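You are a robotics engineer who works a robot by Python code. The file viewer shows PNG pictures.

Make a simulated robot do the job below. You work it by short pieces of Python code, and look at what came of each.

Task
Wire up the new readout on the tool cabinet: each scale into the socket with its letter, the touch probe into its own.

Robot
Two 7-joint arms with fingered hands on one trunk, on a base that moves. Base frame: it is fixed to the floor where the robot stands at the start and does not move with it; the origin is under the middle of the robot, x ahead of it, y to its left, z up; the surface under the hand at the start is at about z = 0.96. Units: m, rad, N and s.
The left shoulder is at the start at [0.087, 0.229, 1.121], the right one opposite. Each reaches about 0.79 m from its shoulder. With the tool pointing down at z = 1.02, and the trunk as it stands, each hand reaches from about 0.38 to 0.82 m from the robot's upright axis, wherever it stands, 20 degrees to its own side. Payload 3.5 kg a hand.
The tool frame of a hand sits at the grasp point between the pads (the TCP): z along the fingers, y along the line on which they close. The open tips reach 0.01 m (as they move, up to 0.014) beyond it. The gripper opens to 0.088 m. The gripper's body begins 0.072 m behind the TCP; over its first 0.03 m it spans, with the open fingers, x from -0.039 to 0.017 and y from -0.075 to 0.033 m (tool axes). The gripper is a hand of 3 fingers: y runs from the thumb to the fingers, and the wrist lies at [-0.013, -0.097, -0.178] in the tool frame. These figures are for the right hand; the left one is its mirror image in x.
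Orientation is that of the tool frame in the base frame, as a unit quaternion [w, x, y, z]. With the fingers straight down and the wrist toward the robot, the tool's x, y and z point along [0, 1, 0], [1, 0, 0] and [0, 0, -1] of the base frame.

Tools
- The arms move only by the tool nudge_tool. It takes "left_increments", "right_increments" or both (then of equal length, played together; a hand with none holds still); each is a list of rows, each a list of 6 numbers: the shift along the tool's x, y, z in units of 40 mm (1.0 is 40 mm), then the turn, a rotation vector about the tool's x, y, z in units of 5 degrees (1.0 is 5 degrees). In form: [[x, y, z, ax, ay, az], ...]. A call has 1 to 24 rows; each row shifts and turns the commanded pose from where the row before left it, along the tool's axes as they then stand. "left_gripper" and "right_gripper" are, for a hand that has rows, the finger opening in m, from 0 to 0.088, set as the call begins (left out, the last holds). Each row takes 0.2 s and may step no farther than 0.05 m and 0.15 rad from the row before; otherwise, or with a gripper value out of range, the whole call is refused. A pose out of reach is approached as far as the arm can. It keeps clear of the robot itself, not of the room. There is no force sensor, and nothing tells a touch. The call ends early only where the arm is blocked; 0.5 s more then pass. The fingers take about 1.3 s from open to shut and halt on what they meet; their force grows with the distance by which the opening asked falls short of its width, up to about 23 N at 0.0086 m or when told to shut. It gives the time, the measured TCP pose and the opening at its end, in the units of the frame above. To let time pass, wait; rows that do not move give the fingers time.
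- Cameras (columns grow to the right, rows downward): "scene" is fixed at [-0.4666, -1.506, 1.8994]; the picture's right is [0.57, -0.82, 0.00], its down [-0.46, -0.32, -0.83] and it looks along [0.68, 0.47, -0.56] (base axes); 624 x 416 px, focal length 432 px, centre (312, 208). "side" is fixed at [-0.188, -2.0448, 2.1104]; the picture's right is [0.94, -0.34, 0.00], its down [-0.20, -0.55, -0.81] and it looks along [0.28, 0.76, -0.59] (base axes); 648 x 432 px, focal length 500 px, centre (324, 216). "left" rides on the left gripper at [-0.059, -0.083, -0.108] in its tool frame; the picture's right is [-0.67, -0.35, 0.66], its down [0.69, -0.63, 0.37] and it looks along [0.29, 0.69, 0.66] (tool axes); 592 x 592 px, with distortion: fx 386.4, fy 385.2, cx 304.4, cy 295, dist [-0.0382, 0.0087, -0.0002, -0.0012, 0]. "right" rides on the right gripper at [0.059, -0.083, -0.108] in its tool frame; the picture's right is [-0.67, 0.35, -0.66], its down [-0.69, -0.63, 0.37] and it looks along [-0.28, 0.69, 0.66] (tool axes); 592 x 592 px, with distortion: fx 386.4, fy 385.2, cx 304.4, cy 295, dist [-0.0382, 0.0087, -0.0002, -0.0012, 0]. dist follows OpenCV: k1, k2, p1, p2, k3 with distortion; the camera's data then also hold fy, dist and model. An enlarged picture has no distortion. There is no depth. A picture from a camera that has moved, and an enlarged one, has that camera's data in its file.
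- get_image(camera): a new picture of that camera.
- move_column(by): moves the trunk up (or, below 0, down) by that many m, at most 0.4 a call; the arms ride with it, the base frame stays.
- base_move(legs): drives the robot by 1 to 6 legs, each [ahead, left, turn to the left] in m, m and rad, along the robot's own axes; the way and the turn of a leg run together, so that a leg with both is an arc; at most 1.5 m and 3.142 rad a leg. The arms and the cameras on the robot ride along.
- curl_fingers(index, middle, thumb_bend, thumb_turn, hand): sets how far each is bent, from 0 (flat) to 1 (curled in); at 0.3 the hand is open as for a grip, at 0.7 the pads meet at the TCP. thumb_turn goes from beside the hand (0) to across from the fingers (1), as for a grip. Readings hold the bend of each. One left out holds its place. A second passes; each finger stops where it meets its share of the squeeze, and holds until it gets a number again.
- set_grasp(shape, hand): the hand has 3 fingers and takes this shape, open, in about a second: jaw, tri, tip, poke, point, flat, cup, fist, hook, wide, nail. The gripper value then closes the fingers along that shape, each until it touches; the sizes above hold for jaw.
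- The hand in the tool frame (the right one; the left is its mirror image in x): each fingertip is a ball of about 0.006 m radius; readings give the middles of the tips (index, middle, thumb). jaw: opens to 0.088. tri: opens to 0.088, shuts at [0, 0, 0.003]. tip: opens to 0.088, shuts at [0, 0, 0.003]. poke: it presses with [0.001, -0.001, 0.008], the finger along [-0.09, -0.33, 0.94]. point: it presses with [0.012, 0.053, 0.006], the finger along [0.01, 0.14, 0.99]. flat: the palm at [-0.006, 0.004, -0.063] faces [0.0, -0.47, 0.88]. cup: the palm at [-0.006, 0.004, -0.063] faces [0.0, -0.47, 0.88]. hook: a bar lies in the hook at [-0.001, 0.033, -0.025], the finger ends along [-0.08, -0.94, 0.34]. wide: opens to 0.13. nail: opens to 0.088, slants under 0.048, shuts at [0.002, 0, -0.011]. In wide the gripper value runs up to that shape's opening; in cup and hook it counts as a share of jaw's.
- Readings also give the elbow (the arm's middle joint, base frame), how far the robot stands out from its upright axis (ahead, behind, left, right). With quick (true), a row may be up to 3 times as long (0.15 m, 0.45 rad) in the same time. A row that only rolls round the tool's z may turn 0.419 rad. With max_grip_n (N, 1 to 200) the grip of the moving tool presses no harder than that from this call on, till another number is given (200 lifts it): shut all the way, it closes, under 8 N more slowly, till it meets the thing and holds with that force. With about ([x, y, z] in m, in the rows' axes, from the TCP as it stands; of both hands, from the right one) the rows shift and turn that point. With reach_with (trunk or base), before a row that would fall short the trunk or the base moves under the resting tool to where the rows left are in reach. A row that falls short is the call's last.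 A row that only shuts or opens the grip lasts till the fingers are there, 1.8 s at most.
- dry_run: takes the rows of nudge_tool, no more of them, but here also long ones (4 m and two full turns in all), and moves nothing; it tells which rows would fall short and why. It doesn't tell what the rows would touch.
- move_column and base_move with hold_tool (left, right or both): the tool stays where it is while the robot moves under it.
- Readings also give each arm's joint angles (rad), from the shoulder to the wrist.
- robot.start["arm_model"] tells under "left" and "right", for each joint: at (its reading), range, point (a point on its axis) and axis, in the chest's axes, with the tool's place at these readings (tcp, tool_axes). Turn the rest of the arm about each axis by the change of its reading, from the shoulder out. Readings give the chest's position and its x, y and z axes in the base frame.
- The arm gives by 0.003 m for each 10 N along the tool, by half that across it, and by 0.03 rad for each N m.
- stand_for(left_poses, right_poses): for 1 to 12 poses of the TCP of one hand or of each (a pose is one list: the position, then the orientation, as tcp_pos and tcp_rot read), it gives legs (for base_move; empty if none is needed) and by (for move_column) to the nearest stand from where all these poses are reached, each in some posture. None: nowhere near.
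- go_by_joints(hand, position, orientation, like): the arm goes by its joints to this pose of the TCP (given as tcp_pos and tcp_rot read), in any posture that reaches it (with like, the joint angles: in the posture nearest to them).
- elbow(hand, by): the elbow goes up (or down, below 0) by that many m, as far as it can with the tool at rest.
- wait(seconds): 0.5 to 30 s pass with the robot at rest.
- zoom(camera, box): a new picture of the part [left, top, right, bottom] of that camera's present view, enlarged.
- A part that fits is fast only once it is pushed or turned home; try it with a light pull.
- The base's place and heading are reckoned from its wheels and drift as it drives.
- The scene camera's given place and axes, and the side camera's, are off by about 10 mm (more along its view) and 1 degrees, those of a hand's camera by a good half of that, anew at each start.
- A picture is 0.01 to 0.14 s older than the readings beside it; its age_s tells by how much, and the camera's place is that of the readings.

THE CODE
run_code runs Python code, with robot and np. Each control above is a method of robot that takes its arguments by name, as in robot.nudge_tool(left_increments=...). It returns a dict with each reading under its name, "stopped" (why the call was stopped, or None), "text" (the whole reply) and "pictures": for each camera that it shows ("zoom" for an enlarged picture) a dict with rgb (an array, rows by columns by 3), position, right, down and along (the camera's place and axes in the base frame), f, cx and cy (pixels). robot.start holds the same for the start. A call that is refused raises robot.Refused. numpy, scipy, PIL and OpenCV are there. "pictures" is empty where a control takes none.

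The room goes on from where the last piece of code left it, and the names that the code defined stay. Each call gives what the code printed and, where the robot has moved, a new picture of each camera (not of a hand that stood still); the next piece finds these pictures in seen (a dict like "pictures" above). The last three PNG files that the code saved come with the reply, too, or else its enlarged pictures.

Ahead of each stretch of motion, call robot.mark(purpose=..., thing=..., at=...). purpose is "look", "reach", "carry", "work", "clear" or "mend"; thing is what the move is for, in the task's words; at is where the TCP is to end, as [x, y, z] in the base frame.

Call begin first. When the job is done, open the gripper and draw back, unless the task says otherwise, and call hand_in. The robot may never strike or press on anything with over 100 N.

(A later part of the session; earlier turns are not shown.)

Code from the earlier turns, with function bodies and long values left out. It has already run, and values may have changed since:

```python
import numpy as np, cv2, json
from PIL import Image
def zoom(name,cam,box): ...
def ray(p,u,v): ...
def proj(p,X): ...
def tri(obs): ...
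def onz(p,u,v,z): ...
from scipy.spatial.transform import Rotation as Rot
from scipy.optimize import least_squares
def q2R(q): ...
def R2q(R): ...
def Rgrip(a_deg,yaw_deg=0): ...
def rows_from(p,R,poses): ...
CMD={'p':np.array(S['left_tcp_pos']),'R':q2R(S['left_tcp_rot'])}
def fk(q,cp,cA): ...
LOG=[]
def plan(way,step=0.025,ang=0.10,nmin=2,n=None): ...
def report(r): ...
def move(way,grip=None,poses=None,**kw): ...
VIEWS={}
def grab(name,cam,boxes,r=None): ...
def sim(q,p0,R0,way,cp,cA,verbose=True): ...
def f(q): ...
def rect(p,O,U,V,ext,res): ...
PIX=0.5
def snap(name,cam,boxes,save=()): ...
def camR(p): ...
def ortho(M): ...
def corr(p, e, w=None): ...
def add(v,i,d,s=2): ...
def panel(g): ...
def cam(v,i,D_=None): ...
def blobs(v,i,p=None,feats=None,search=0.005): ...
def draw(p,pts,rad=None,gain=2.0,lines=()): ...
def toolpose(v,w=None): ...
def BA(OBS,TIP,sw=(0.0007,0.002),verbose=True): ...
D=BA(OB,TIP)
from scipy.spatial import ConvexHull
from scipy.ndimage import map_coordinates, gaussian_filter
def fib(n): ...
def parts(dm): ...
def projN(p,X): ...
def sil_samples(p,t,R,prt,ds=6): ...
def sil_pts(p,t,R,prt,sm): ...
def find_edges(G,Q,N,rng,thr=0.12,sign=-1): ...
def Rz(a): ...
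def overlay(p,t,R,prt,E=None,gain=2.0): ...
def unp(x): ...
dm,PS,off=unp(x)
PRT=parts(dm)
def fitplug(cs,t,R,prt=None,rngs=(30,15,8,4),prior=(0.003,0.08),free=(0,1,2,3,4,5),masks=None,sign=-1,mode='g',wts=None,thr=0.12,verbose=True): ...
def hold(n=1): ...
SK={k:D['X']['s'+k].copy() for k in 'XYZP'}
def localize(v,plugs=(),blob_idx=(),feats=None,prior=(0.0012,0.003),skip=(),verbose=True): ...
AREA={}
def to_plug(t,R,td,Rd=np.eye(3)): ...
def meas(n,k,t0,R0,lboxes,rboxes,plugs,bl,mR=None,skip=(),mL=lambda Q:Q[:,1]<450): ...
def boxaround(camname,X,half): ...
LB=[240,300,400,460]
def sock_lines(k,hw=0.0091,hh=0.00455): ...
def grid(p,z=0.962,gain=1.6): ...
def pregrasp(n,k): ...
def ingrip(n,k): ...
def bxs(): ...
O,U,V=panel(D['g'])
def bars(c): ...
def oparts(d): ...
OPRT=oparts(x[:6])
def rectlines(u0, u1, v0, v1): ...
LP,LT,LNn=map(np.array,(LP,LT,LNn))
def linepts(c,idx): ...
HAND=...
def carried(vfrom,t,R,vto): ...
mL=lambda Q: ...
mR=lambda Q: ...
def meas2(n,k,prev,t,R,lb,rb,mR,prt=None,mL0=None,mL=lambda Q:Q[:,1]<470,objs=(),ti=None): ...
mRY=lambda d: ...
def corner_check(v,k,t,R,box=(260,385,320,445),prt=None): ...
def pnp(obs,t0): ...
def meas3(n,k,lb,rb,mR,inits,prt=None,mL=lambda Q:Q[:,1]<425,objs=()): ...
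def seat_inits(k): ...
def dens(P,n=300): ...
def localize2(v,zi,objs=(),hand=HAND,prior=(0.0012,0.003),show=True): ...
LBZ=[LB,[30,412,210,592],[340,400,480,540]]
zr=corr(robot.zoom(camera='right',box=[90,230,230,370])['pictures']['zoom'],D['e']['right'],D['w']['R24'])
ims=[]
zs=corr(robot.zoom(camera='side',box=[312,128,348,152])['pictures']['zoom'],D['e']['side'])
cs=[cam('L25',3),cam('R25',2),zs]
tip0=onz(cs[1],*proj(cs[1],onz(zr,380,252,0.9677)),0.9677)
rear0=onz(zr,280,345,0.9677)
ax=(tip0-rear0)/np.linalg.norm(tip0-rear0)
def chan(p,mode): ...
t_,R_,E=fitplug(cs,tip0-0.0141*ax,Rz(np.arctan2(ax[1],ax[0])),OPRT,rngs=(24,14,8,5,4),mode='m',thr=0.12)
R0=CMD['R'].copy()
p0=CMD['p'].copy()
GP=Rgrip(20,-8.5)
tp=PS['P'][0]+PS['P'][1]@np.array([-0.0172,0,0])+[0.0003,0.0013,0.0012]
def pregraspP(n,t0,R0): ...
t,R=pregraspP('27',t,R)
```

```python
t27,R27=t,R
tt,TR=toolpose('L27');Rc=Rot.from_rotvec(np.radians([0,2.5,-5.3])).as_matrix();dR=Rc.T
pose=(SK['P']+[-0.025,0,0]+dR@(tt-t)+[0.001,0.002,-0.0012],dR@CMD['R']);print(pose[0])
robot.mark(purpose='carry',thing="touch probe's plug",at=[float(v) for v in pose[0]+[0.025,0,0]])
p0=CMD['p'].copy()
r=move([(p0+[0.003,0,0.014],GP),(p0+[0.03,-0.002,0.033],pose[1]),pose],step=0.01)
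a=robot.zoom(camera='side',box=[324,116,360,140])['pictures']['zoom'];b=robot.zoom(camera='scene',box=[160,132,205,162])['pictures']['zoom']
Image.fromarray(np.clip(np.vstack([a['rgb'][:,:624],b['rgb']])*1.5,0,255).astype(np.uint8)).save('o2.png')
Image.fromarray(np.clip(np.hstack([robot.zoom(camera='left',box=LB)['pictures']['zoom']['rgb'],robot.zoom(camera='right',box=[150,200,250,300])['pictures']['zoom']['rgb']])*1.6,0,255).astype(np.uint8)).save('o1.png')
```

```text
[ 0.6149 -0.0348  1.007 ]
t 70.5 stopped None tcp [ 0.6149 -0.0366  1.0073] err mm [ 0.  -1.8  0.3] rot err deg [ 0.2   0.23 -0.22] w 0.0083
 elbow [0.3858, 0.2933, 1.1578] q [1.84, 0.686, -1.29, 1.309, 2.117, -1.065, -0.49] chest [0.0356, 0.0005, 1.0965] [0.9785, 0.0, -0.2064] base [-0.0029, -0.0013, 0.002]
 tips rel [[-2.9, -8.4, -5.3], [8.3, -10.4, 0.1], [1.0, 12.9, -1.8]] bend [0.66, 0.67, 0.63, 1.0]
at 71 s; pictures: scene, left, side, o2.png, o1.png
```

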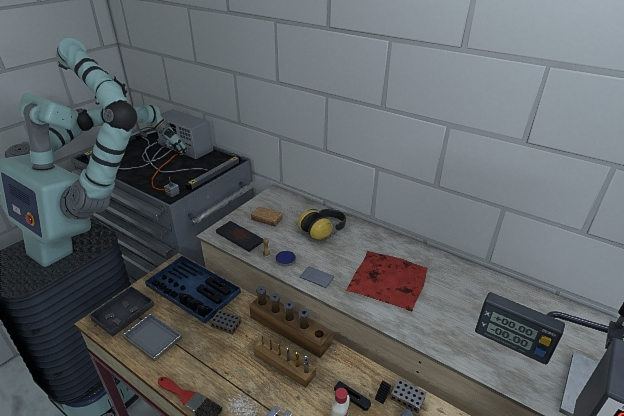

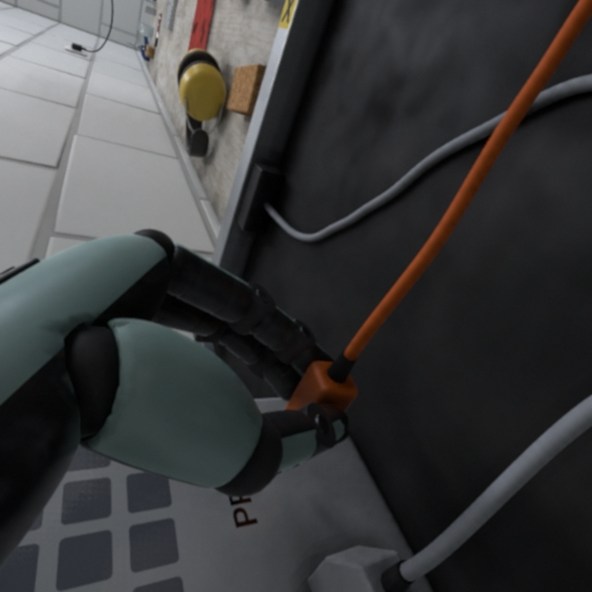

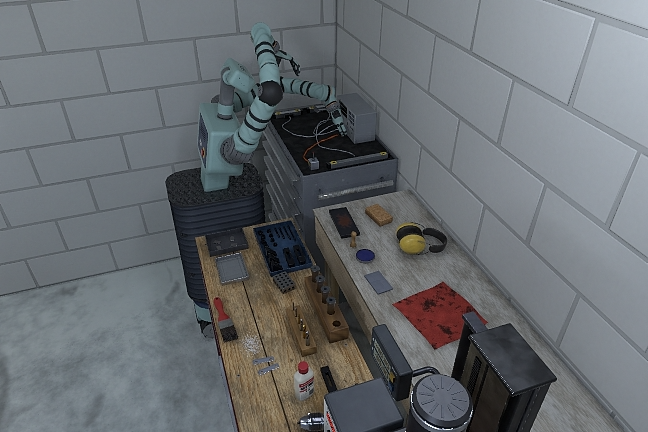

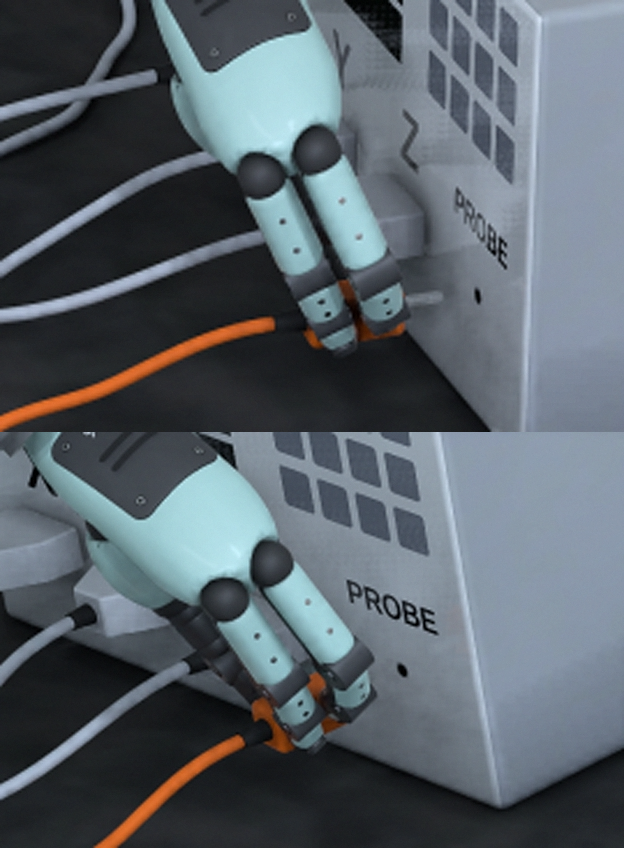

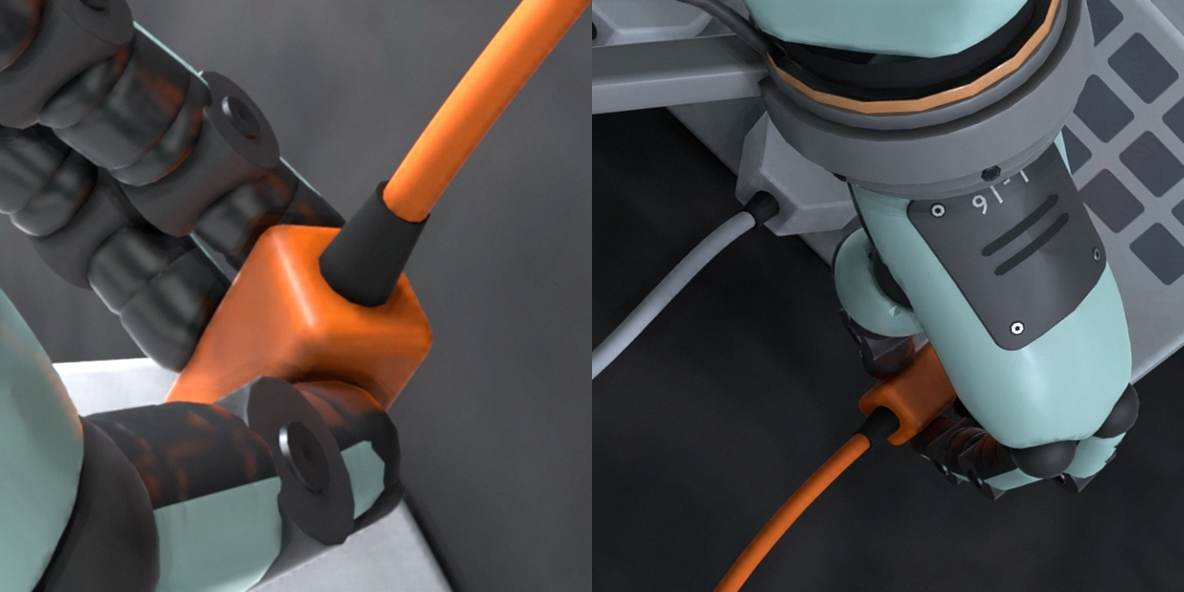

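```python
def chan(p,mode):
    im=p['rgb'].astype(float)
    if mode=='o': return gaussian_filter(np.clip(im[...,0]-im[...,2],0,None)/12,1.0)
    return gaussian_filter(np.sqrt(im.mean(2)) if mode=='g' else np.sqrt(im.max(2)),1.0)
def loc3(v,bi,li,skip=()):
    # blobs (keys) plus panel lines
    Vw=VIEWS[v];e=D['e'][Vw['cam']];w=np.zeros(6)
    for it in range(3):
        B=[(i,k,uv) for i in bi for k,uv,sz,df in blobs(v,i,corr(Vw['z'][i],e,w),None,0.005) if k not in skip and abs(sz[2]/AREA[k]-1)<0.05];LL=[]
        if it:
            cf=corr(Vw['full'],e,w);vis=np.array([cv2.pointPolygonTest(HAND,tuple(map(float,proj(cf,X))),False)<0 for X in LP])&(LP[:,2]<0.97)&(LP[:,1]>-0.06)
            for i in li:
                c=corr(Vw['z'][i],e,w);idx=np.where(vis)[0];Q,N=linepts(c,idx);E,ok=find_edges(chan(c,'g'),Q,N,8,0.2,1);LL.append((i,idx[ok],E[ok]))
        def res(w):
            r=[w[:3]/0.0012,w[3:]/0.003]+[(proj(corr(Vw['z'][i],e,w),D['X'][k])-uv)/0.5 for i,k,uv in B]
            for i,idx,E in LL:
                if len(idx): Q,N=linepts(corr(Vw['z'][i],e,w),idx);r.append(((Q-E)*N).sum(1)/4)
            return np.concatenate(r)
        s=least_squares(res,w,x_scale=0.001);w=s.x
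    D['w'][v]=w;print(v,'w',(w*1000).round(2),[k for i,k,uv in B],[len(l[1]) for l in LL],'rms',np.sqrt((s.fun[6:]**2).mean()).round(2))
BODY=OPRT[:1]
def measP(n,t0,R0,lkey=(20,412,200,592),mL=lambda Q:Q[:,1]<400):
    v='L'+n;snap(v,'left',[LB,lkey,[330,420,450,540]]);loc3(v,(1,),(2,));c=cam(v,0)
    v2='R'+n;snap(v2,'right',[[160,225,230,295],[195,175,285,265]]);loc3(v2,(1,),());cR=cam(v2,0)
    zs=corr(robot.zoom(camera='side',box=[333,123,357,139])['pictures']['zoom'],D['e']['side'])
    return c,cR,zs
c,cR,zs=measP('28',None,None)
ti,Ri=carried('L27',t27,R27,'L28')
mL=lambda Q:Q[:,1]<400
t1,R1,E=fitplug([c],ti,Ri,BODY,rngs=(25,15,8,5,4),mode='o',thr=0.3,masks=[mL],prior=(0.001,0.05))
uv=proj(cR,t1+R1@[-0.03,0,0]);print(uv)
Image.fromarray(np.hstack([overlay(c,t1,R1,OPRT,E[0],1.5),overlay(cR,t1,R1,OPRT,None,1.5)])).save('o1.png')
q=dict(zs);q['rgb']=draw(zs,[SK['P'],t1+R1@[0.0141,0,0]],None,1.5);Image.fromarray(overlay(q,t1,R1,BODY,None,1)).save('o2.png')
print((t1-SK['P'])*1000,(t1+R1@[0.0141,0,0]-SK['P'])*1000)
```

```text
L28 w [ 1.37 -1.14  0.32  0.45 -3.43 -1.09] ['k12', 'k21'] [32] rms 0.15
R28 w [-0.1   0.74  0.27  2.4   0.4   0.36] ['k10', 'k20', 'k21', 'k30', 'k31', 'k32'] [] rms 0.19
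plug [ 0.6339 -0.0362  1.003 ] rot deg [ 2.97 -1.14 -3.47] n [61] med 0.19 sd [ 0.17  0.41  0.38 11.65 14.94 16.15]
[340.5719 386.5065]
[-24.3107  -0.3803   0.8661] [-10.2394  -1.2411   1.1249]
at 71 s; pictures: o1.png, o2.png
```

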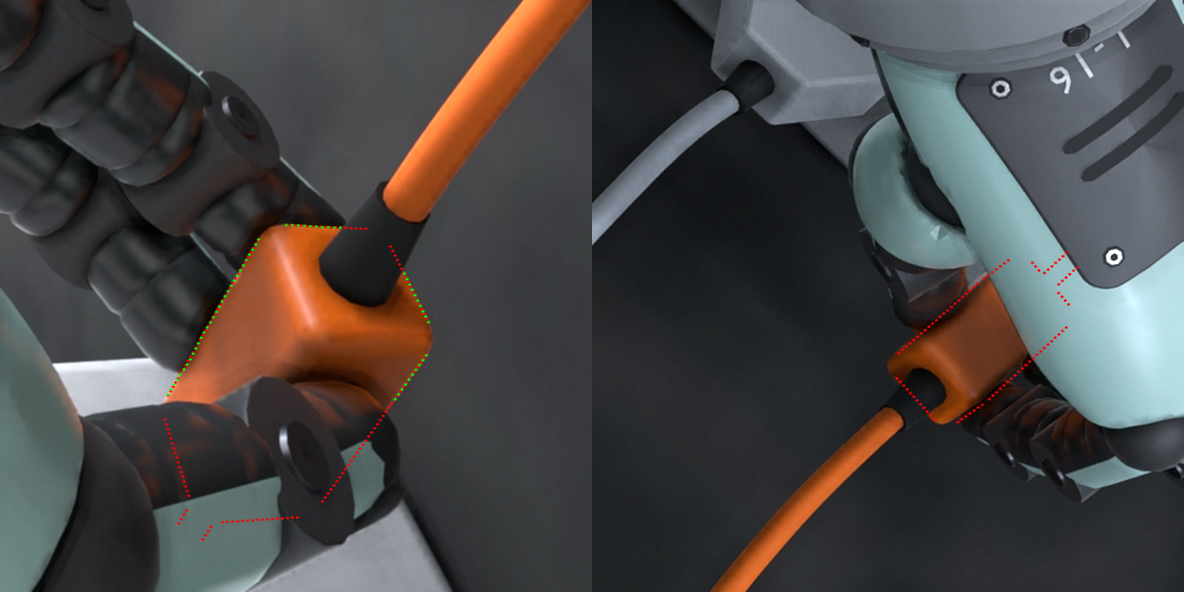

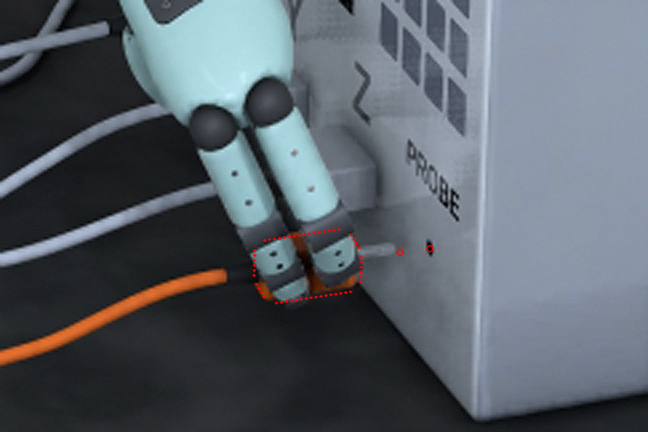

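```python
def fitP(c,cR,zs,t0,R0,tipuv=None,mL=lambda Q:Q[:,1]<400,mR=None):
    Gs=[chan(c,'o'),chan(cR,'o')];x=np.zeros(6)
    def pose(x): return t0+x[:3],Rot.from_rotvec(x[3:]).as_matrix()@R0
    for rng in (8,6,4):
        EE=[]
        for j,(c_,G) in enumerate(zip((c,cR),Gs)):
            tt,RR=pose(x);sm=sil_samples(c_,tt,RR,BODY,4);Q,N=sil_pts(c_,tt,RR,BODY,sm);E,ok=find_edges(G,Q,N,rng,0.3 if j==0 else 0.25)
            ok&=mL(Q) if j==0 else mR(Q);EE.append((sm[ok],E[ok]))
        def res(x):
            tt,RR=pose(x);r=[]
            for c_,(sm,E) in zip((c,cR),EE):
                Q,N=sil_pts(c_,tt,RR,BODY,sm);r.append(((Q-E)*N).sum(1)/1.5)
            if tipuv is not None: r.append((proj(zs,tt+RR@[0.0141,0,0])-tipuv)/[2,1.0])
            return np.r_[np.concatenate(r),x[:3]/0.002,x[3:]/0.08]
        s=least_squares(res,x,x_scale=[.001]*3+[.02]*3,loss='soft_l1');x=s.x
    t,R=pose(x);print('face',((t-SK['P'])*1000).round(2),'tip',((t+R@[0.0141,0,0]-SK['P'])*1000).round(2),'rot',np.degrees(Rot.from_matrix(R).as_rotvec()).round(2),[len(e[0]) for e in EE],'side tip',proj(zs,t+R@[0.0141,0,0]).round(1))
    Image.fromarray(np.hstack([overlay(c,t,R,OPRT,EE[0][1],1.5),overlay(cR,t,R,OPRT,EE[1][1],1.5)])).save('o1.png')
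    return t,R
def side_crop(zs,t,R):
    h=proj(zs,SK['P']);x0,y0=int(h[0])-100,int(h[1])-40
    im=np.clip((zs['rgb'][y0:y0+80,x0:x0+130].astype(float)-40)*2.6,0,255).astype(np.uint8);im=cv2.resize(im,None,fx=6,fy=6,interpolation=cv2.INTER_CUBIC);im2=im.copy()
    for X in (SK['P'],t+R@[0.0141,0,0],t+R@[0.007,0,0],t):
        q=(proj(zs,X)-[x0,y0])*6;cv2.circle(im2,(int(q[0]),int(q[1])),3,(255,0,0),-1)
    Image.fromarray(im2).save('o2.png');print('crop origin',x0,y0,'hole',h)
mRP=lambda Q:(Q[:,0]-uv[0])-(Q[:,1]-uv[1])*0.6<105
t,R=fitP(c,cR,zs,t1,R1,None,mR=mRP);side_crop(zs,t,R)
```

```text
face [-24.98  -0.51   0.58] tip [-10.94  -1.82   0.32] rot [ 1.67  1.01 -5.32] [90, 34] side tip [398.5 256. ]
crop origin 329 208 hole [429.969  248.7438]
at 71 s; pictures: o1.png, o2.png
```

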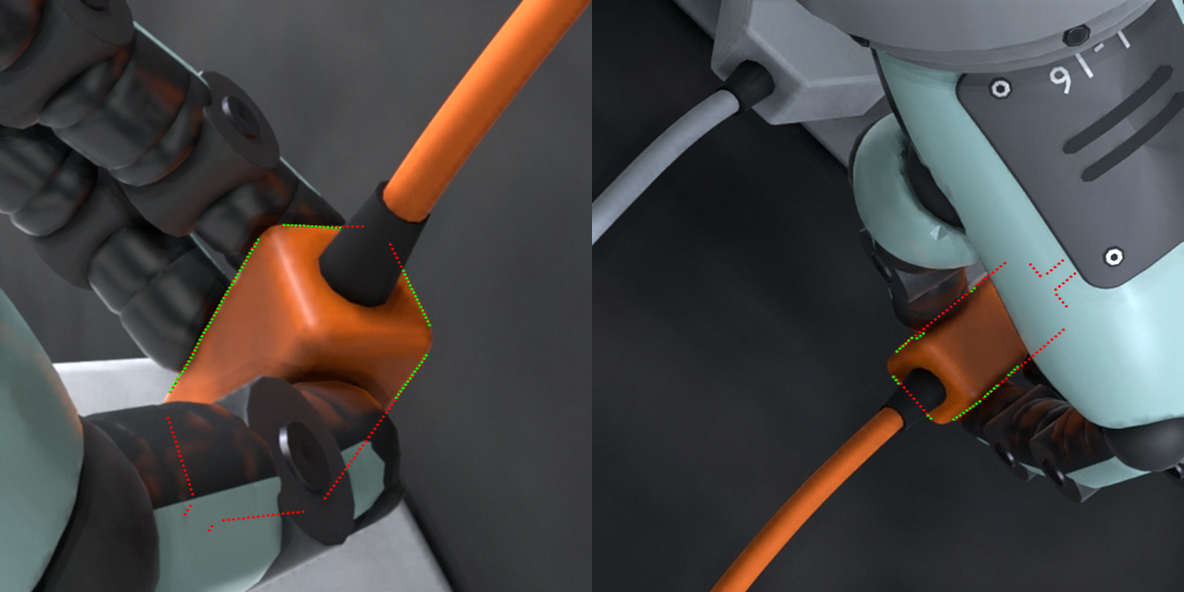

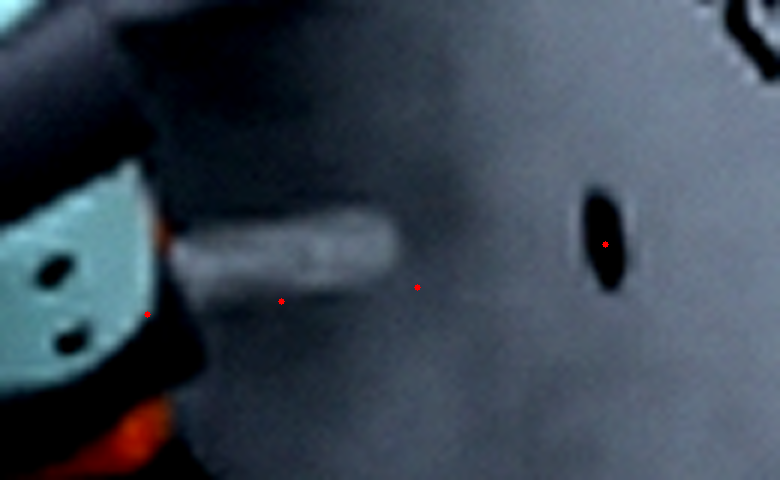

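```python
print([(k,sz[:2]) for k,uv_,sz,df in blobs('L1',0) if k[0]=='k'][:4],[(k,sz[:2]) for k,uv_,sz,df in blobs('L28',1)])
hk=0.00712;add_=[]
for k,f in D['f'].items():
    if k[0]=='k':
        for a,b,n in rectlines(f[0]-hk,f[0]+hk,f[1]-hk,f[1]+hk):
            l=np.linalg.norm(b-a)
            for s_ in np.arange(0.003,l-0.0025,0.001): q=a+(b-a)*s_/l;add_.append((O+q[0]*U+q[1]*V,((b-a)[0]*U+(b-a)[1]*V)/l,n[0]*U+n[1]*V))
keep=~((LP[:,2]<0.97)&(LP[:,1]<-0.058))
LP,LT,LNn=[np.vstack([A[keep],np.array([a[i] for a in add_])]) for i,A in enumerate((LP,LT,LNn))]
old=D['w']['L28'].copy()
def find_edges(G,Q,N,rng,thr=0.12,sign=-1):
    s=np.arange(-rng,rng+.01,0.25);T=np.c_[-N[:,1],N[:,0]];pr=0
    if len(Q)==0: return Q,np.zeros(0,bool)
    for o in (-2,-1,0,1,2):
        X=Q[:,None]+s[None,:,None]*N[:,None]+o*T[:,None]-PIX;pr=pr+map_coordinates(G,[X[...,1],X[...,0]],order=1,mode='nearest')/5
    g=np.gradient(gaussian_filter(pr,(0,2)),0.25,axis=1);g=np.abs(g) if sign==0 else sign*g
    j=np.argmax(g*np.exp(-0.5*(s/(rng*0.9))**2),1);gm=g[np.arange(len(j)),j]
    ok=(gm>thr)&(j>1)&(j<len(s)-2)&(Q[:,0]>4)&(Q[:,1]>4)&(Q[:,0]<G.shape[1]-4)&(Q[:,1]<G.shape[0]-4)
    return Q+s[j][:,None]*N,ok
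localize2('L28',(1,2));print(old*1000)
c=cam('L28',0)
zs6=corr(robot.zoom(camera='side',box=[327,120,363,144])['pictures']['zoom'],D['e']['side'])
zc6=corr(robot.zoom(camera='scene',box=[162,138,198,162])['pictures']['zoom'],D['e']['scene'])
for nm,z_ in (('side',zs6),('scene',zc6)): print(nm,[(k,(df*1000).round(2)) for k,uv_,sz,df in blobs(nm,0,z_)])
t,R=fitP(c,cR,zs,t,R,None,mR=mRP)
def big(z_,X,t,R,hw=60,hh=40,sc=6,g=1.8):
    h=proj(z_,X);x0,y0=int(h[0])-hw,int(h[1])-hh
    im=np.clip(z_['rgb'][y0:y0+2*hh,x0:x0+2*hw].astype(float)*g,0,255).astype(np.uint8);q=dict(z_);q['rgb']=cv2.resize(im,None,fx=sc,fy=sc,interpolation=cv2.INTER_CUBIC)
    q['f']=z_['f']*sc;q['cx']=(z_['cx']-x0)*sc;q['cy']=(z_['cy']-y0)*sc;return q
qs=big(zs6,t,t,R,130,60,4);qc=big(zc6,t,t,R,130,60,4)
Image.fromarray(np.vstack([overlay(qs,t,R,OPRT,None,1),overlay(qc,t,R,OPRT,None,1)])).save('o2.png')
```

```text
[('k00', (np.float64(14.1), np.float64(14.1))), ('k01', (np.float64(14.1), np.float64(14.1))), ('k02', (np.float64(14.1), np.float64(14.1))), ('k10', (np.float64(14.1), np.float64(14.1)))] [('k12', (np.float64(14.1), np.float64(14.1))), ('k21', (np.float64(14.2), np.float64(14.1)))]
L28 w [ 1.47 -1.17  0.3  -0.2  -3.02 -1.24] sd [0.12 0.16 0.08 1.92 1.96 2.59] n [153, 32] [] med px 0.38
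[ 1.3718 -1.1361  0.324   0.4485 -3.4292 -1.0935]
side [('sP', array([-0.13,  0.13])), ('lZ', array([ 0.67, -0.79])), ('k22', array([ 0.17, -0.07])), ('k32', array([0.16, 0.16]))]
scene [('sP', array([-0.11, -0.05]))]
face [-24.94  -0.53   0.55] tip [-10.91  -1.85   0.25] rot [ 1.51  1.17 -5.39] [89, 34] side tip [398.7 256.2]
at 71 s; pictures: o3.png, o1.png, o2.png
```

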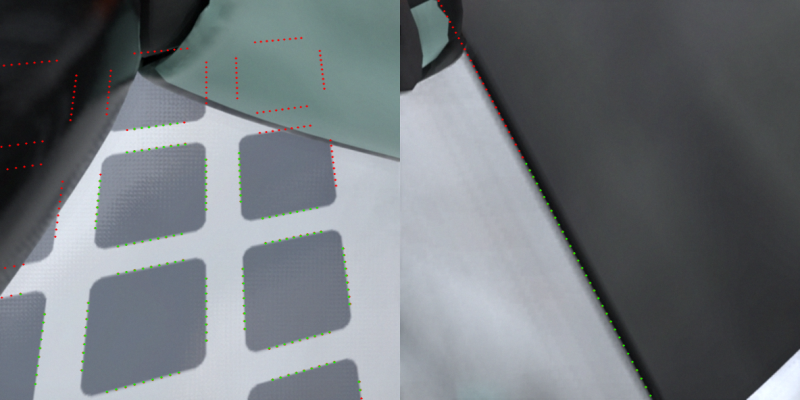

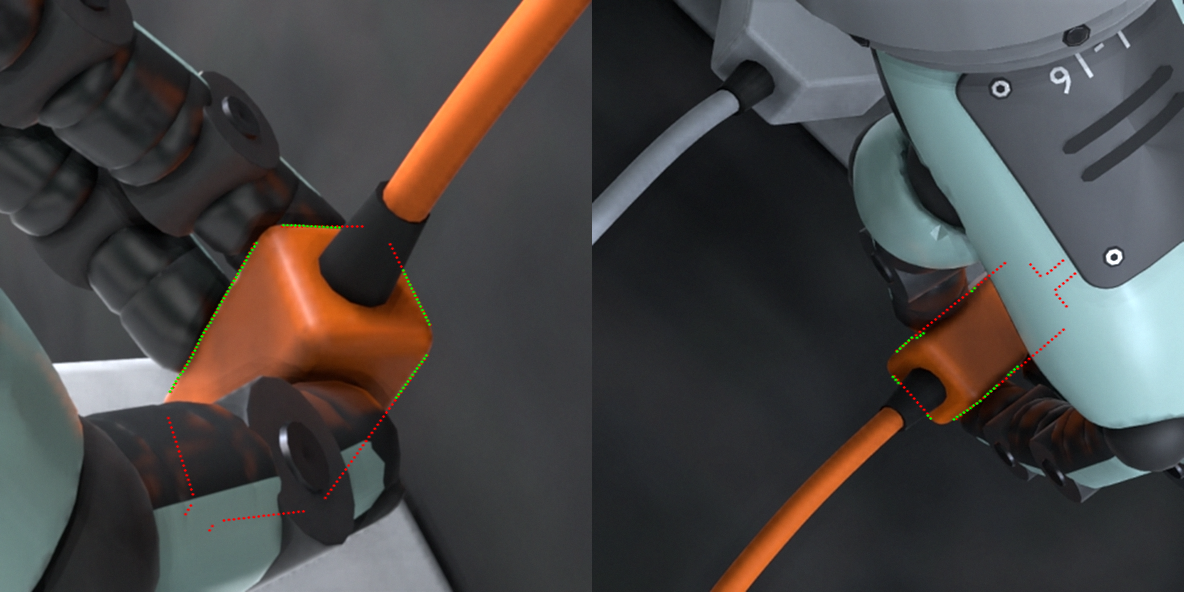

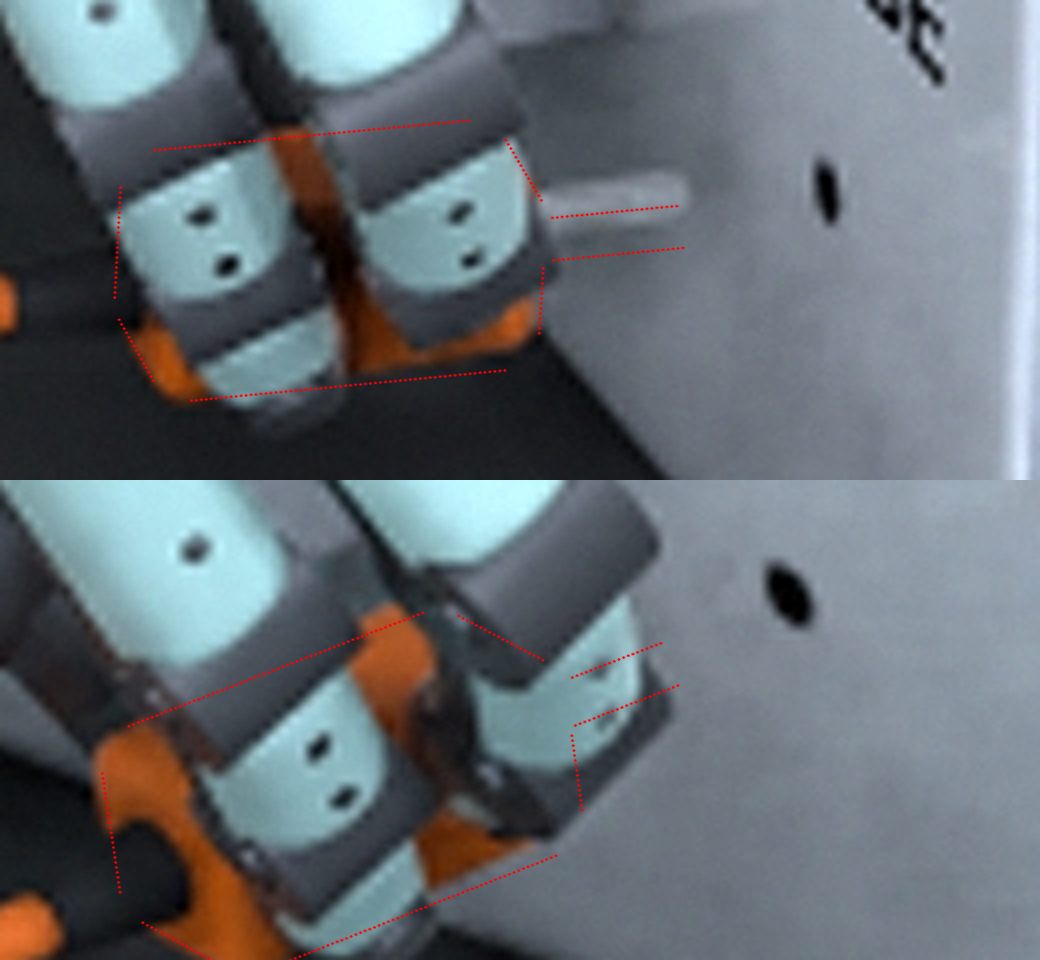

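```python
def sdist(p,t,R,part,pts):
    V_,r_=part;uv,z=projN(p,t+V_@R.T);h=ConvexHull(uv).vertices;P_=uv[h];out=[]
    for q in pts:
        e=np.roll(P_,-1,0)-P_;s=np.clip(((q-P_)*e).sum(1)/(e*e).sum(1),0,1);d=np.linalg.norm(P_+s[:,None]*e-q,axis=1).min()
        ins=((e[:,0]*(q-P_)[:,1]-e[:,1]*(q-P_)[:,0])>0).all()
        out.append(((-d if ins else d)*z.mean()/p['f']-r_)*1000)
    return np.array(out)
def fitP4(c,cR,t0,R0,man,mL=lambda Q:Q[:,1]<400,mR=None,mode='m'):
    Gs=[chan(c,mode),chan(cR,'o')];x=np.zeros(6)
    def pose(x): return t0+x[:3],Rot.from_rotvec(x[3:]).as_matrix()@R0
    for rng in (7,5,4):
        EE=[]
        for j,(c_,G) in enumerate(zip((c,cR),Gs)):
            tt,RR=pose(x);sm=sil_samples(c_,tt,RR,BODY,4);Q,N=sil_pts(c_,tt,RR,BODY,sm);E,ok=find_edges(G,Q,N,rng,0.25)
            ok&=mL(Q) if j==0 else mR(Q);EE.append((sm[ok],E[ok]))
        def res(x):
            tt,RR=pose(x);r=[]
            for p_,k,pts,sg in man: r.append(sdist(p_,tt,RR,OPRT[k],np.array(pts,float))/sg)
            for c_,(sm,E) in zip((c,cR),EE):
                Q,N=sil_pts(c_,tt,RR,BODY,sm);r.append(((Q-E)*N).sum(1)/3)
            return np.r_[np.concatenate(r),x[:3]/0.002,x[3:]/0.08]
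        s=least_squares(res,x,x_scale=[.001]*3+[.02]*3,loss='soft_l1');x=s.x
    t,R=pose(x);nm=sum(len(m[2]) for m in man)
    print('face',((t-SK['P'])*1000).round(2),'tip',((t+R@[0.0141,0,0]-SK['P'])*1000).round(2),'rot',np.degrees(Rot.from_matrix(R).as_rotvec()).round(2),[len(e[0]) for e in EE],'man res',s.fun[:nm].round(1),'edge rms px',(np.sqrt((s.fun[nm:-6]**2).mean())*3).round(2))
    Image.fromarray(np.hstack([overlay(c,t,R,OPRT,EE[0][1],1.5),overlay(cR,t,R,OPRT,EE[1][1],1.5)])).save('o1.png')
    return t,R
man=[(qs,0,[(390,367),(440,358),(500,348),(185,400),(288,129),(536,320)],0.15),(qs,1,[(580,187),(660,175),(660,224),(690,196)],0.2),(qc,0,[(385,126),(135,249),(440,408),(520,370),(93,285)],0.15)]
t,R=fitP4(c,cR,t1,R1,man,mR=mRP)
Image.fromarray(np.vstack([overlay(qs,t,R,OPRT,None,1),overlay(qc,t,R,OPRT,None,1)])).save('o2.png')
```

```text
face [-25.15   0.69   1.84] tip [-11.08  -0.02   2.18] rot [ 1.08 -1.43 -2.88] [90, 33] man res [-0.3 -0.8 -0.9  0.1 -0.1 -0.3  0.4  0.1  2.3 -1.5  0.1 -2.3  1.2  1.3
  0.4] edge rms px 0.73
at 71 s; pictures: o1.png, o2.png
```

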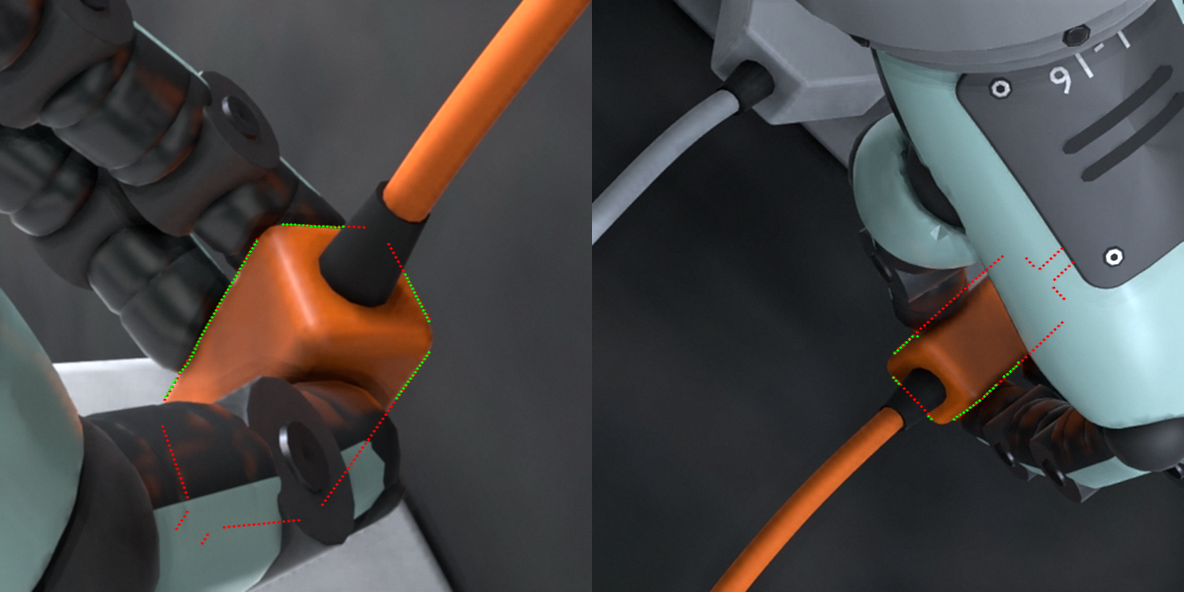

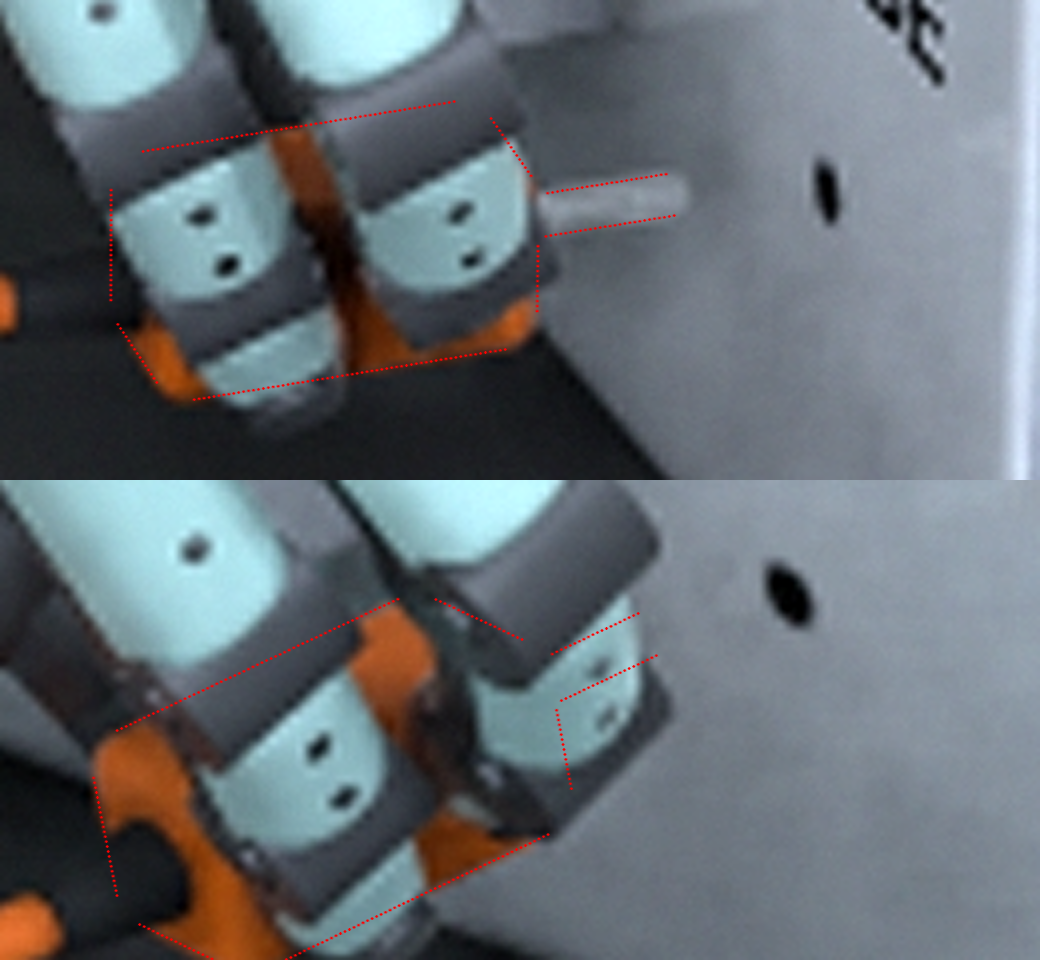

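```python
t28,R28=t,R
Rd=Rot.from_rotvec(np.radians([1.08,0,-0.6])).as_matrix()
r=move([to_plug(t,R,SK['P']+[-0.003,0,0.0001]-Rd@[0.0141,0,0],Rd)],n=4)
def lookP(n,prev,t,R,ti=None):
    v='L'+n;snap(v,'left',[LB,(20,412,200,592),[330,420,450,540]]);localize2(v,(1,2),show=False);c=cam(v,0)
    v2='R'+n;snap(v2,'right',[[165,220,235,290],[195,175,285,265]]);loc3(v2,(1,),());cR=cam(v2,0)
    zs6=corr(robot.zoom(camera='side',box=[327,120,363,144])['pictures']['zoom'],D['e']['side']);zc6=corr(robot.zoom(camera='scene',box=[162,138,198,162])['pictures']['zoom'],D['e']['scene'])
    t0,R0=carried(prev,t,R,v);t0=t0 if ti is None else ti
    print('carried face',((t0-SK['P'])*1000).round(2),'tip',((t0+R0@[0.0141,0,0]-SK['P'])*1000).round(2),np.degrees(Rot.from_matrix(R0).as_rotvec()).round(2))
    qs=big(zs6,t0,t0,R0,130,60,4);qc=big(zc6,t0,t0,R0,130,60,4)
    Image.fromarray(np.vstack([overlay(qs,t0,R0,OPRT,None,1),overlay(qc,t0,R0,OPRT,None,1)])).save('o2.png')
    Image.fromarray(np.hstack([overlay(c,t0,R0,OPRT,None,1.5),overlay(cR,t0,R0,OPRT,None,1.5)])).save('o1.png')
    return c,cR,qs,qc,t0,R0
c,cR,qs,qc,t0,R0_=lookP('29','L28',t28,R28)
```

```text
t 71.8 stopped None tcp [ 0.6217 -0.0384  1.0072] err mm [-1.3 -2.4  1.5] rot err deg [-0.06  0.1   0.12] w 0.0083
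 elbow [0.3871, 0.2836, 1.1606] q [1.848, 0.656, -1.297, 1.253, 2.126, -1.075, -0.463] chest [0.0356, 0.0004, 1.0965] [0.9785, 0.0001, -0.2064] base [-0.0029, -0.0013, 0.002]
 tips rel [[-2.6, -8.6, -5.2], [8.8, -10.0, -0.0], [0.4, 12.9, -1.8]] bend [0.66, 0.67, 0.63, 1.0]
L29 w [ 0.83  0.46 -0.42 -0.44 -2.22 -0.36] sd [0.13 0.15 0.08 1.99 1.97 2.64] n [130, 34] [] med px 0.37
R29 w [-0.06  0.68  0.1   1.92  0.11  1.08] ['k20', 'k21', 'k30', 'k31'] [] rms 0.19
carried face [-17.5   -0.79   0.46] tip [-3.4  -0.88  0.46] [ 0.98  0.01 -0.36]
at 72 s; pictures: scene, left, side, o2.png, o1.png
```

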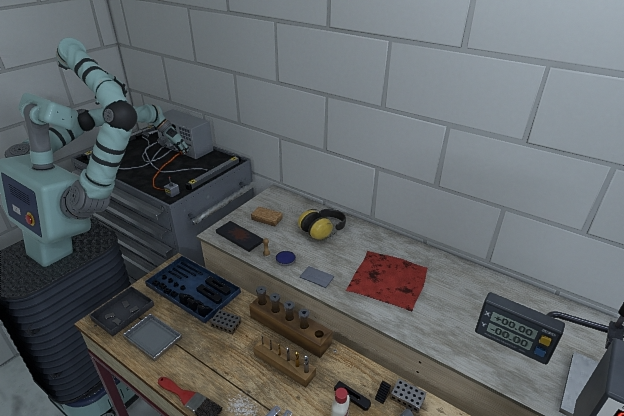

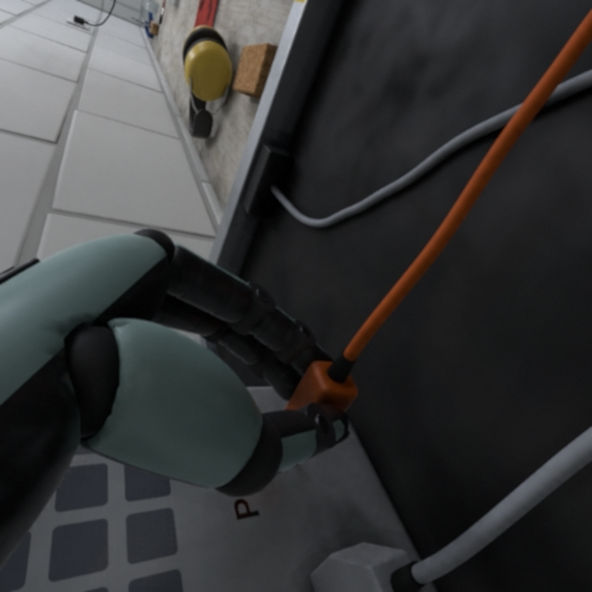

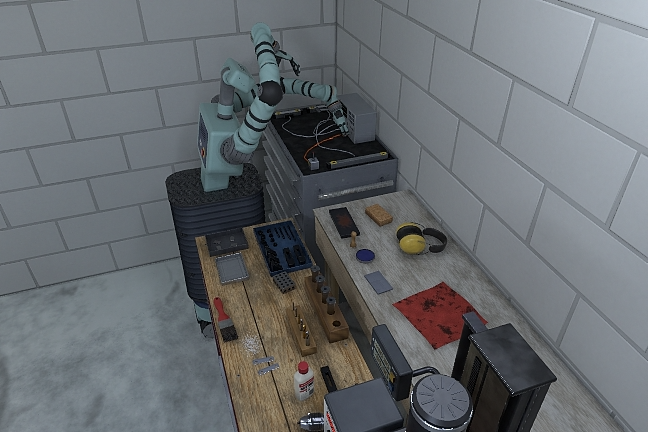

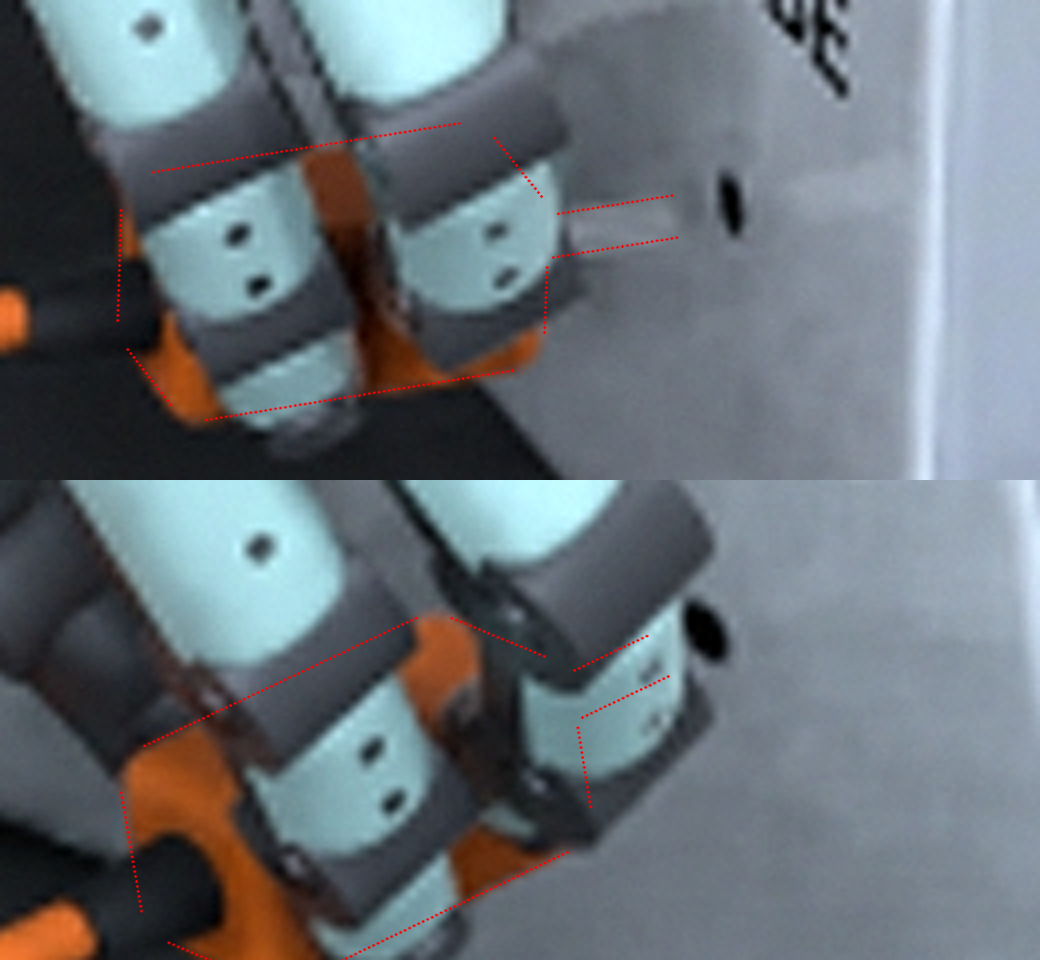

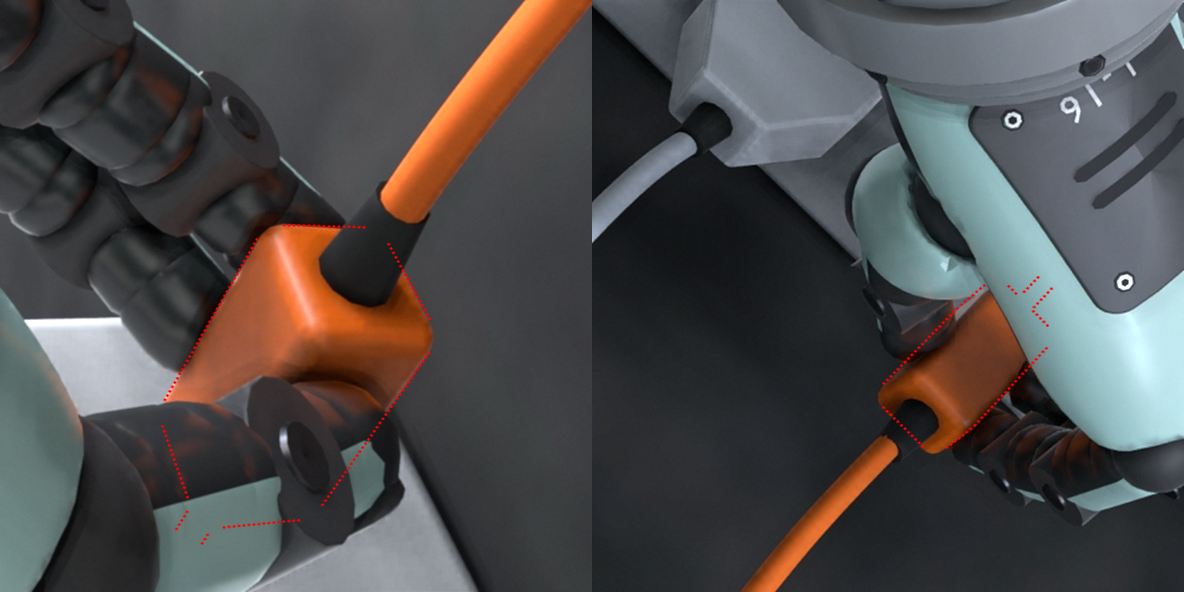

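```python
t29,R29=t0,R0_
tip=t29+R29@[0.0141,0,0];base=CMD['p']+(SK['P']+[0,0.0001,0.0001]-tip);RP=CMD['R'].copy()
robot.mark(purpose='work',thing="touch probe's plug into socket PROBE",at=[float(v) for v in base+[0.0141,0,0]])
r=move(None,poses=[(base+[d,0,0],RP) for d in (-0.0028,-0.0012,0.0008,0.003,0.0052)])
c,cR,qs,qc,t0,R0_=lookP('30','L29',t29,R29)
```

```text
t 73.3 stopped None tcp [ 0.6282 -0.0371  1.0078] err mm [-3.4 -2.   2.4] rot err deg [-0.02  0.1  -0.11] w 0.0082
 elbow [0.39, 0.2793, 1.1549] q [1.841, 0.637, -1.285, 1.204, 2.142, -1.094, -0.496] chest [0.0336, -0.0006, 1.0972] [0.9788, 0.0, -0.2048] base [-0.003, -0.0013, 0.002]
 tips rel [[-5.3, -8.9, -6.8], [9.6, -9.3, 0.1], [-0.4, 11.5, -2.4]] bend [0.66, 0.68, 0.63, 1.0]
L30 w [ 1.13 -0.72  0.19  0.38 -2.82 -0.31] sd [0.13 0.15 0.07 1.96 1.9  2.52] n [120, 43] [] med px 0.39
R30 w [-0.12  0.86 -0.21  1.61  0.57  1.69] ['k20', 'k21', 'k30', 'k31'] [] rms 0.06
carried face [-11.74  -0.11   0.71] tip [ 2.36 -0.21  0.68] [ 0.99  0.1  -0.41]
at 73 s; pictures: scene, left, side, o2.png, o1.png
```

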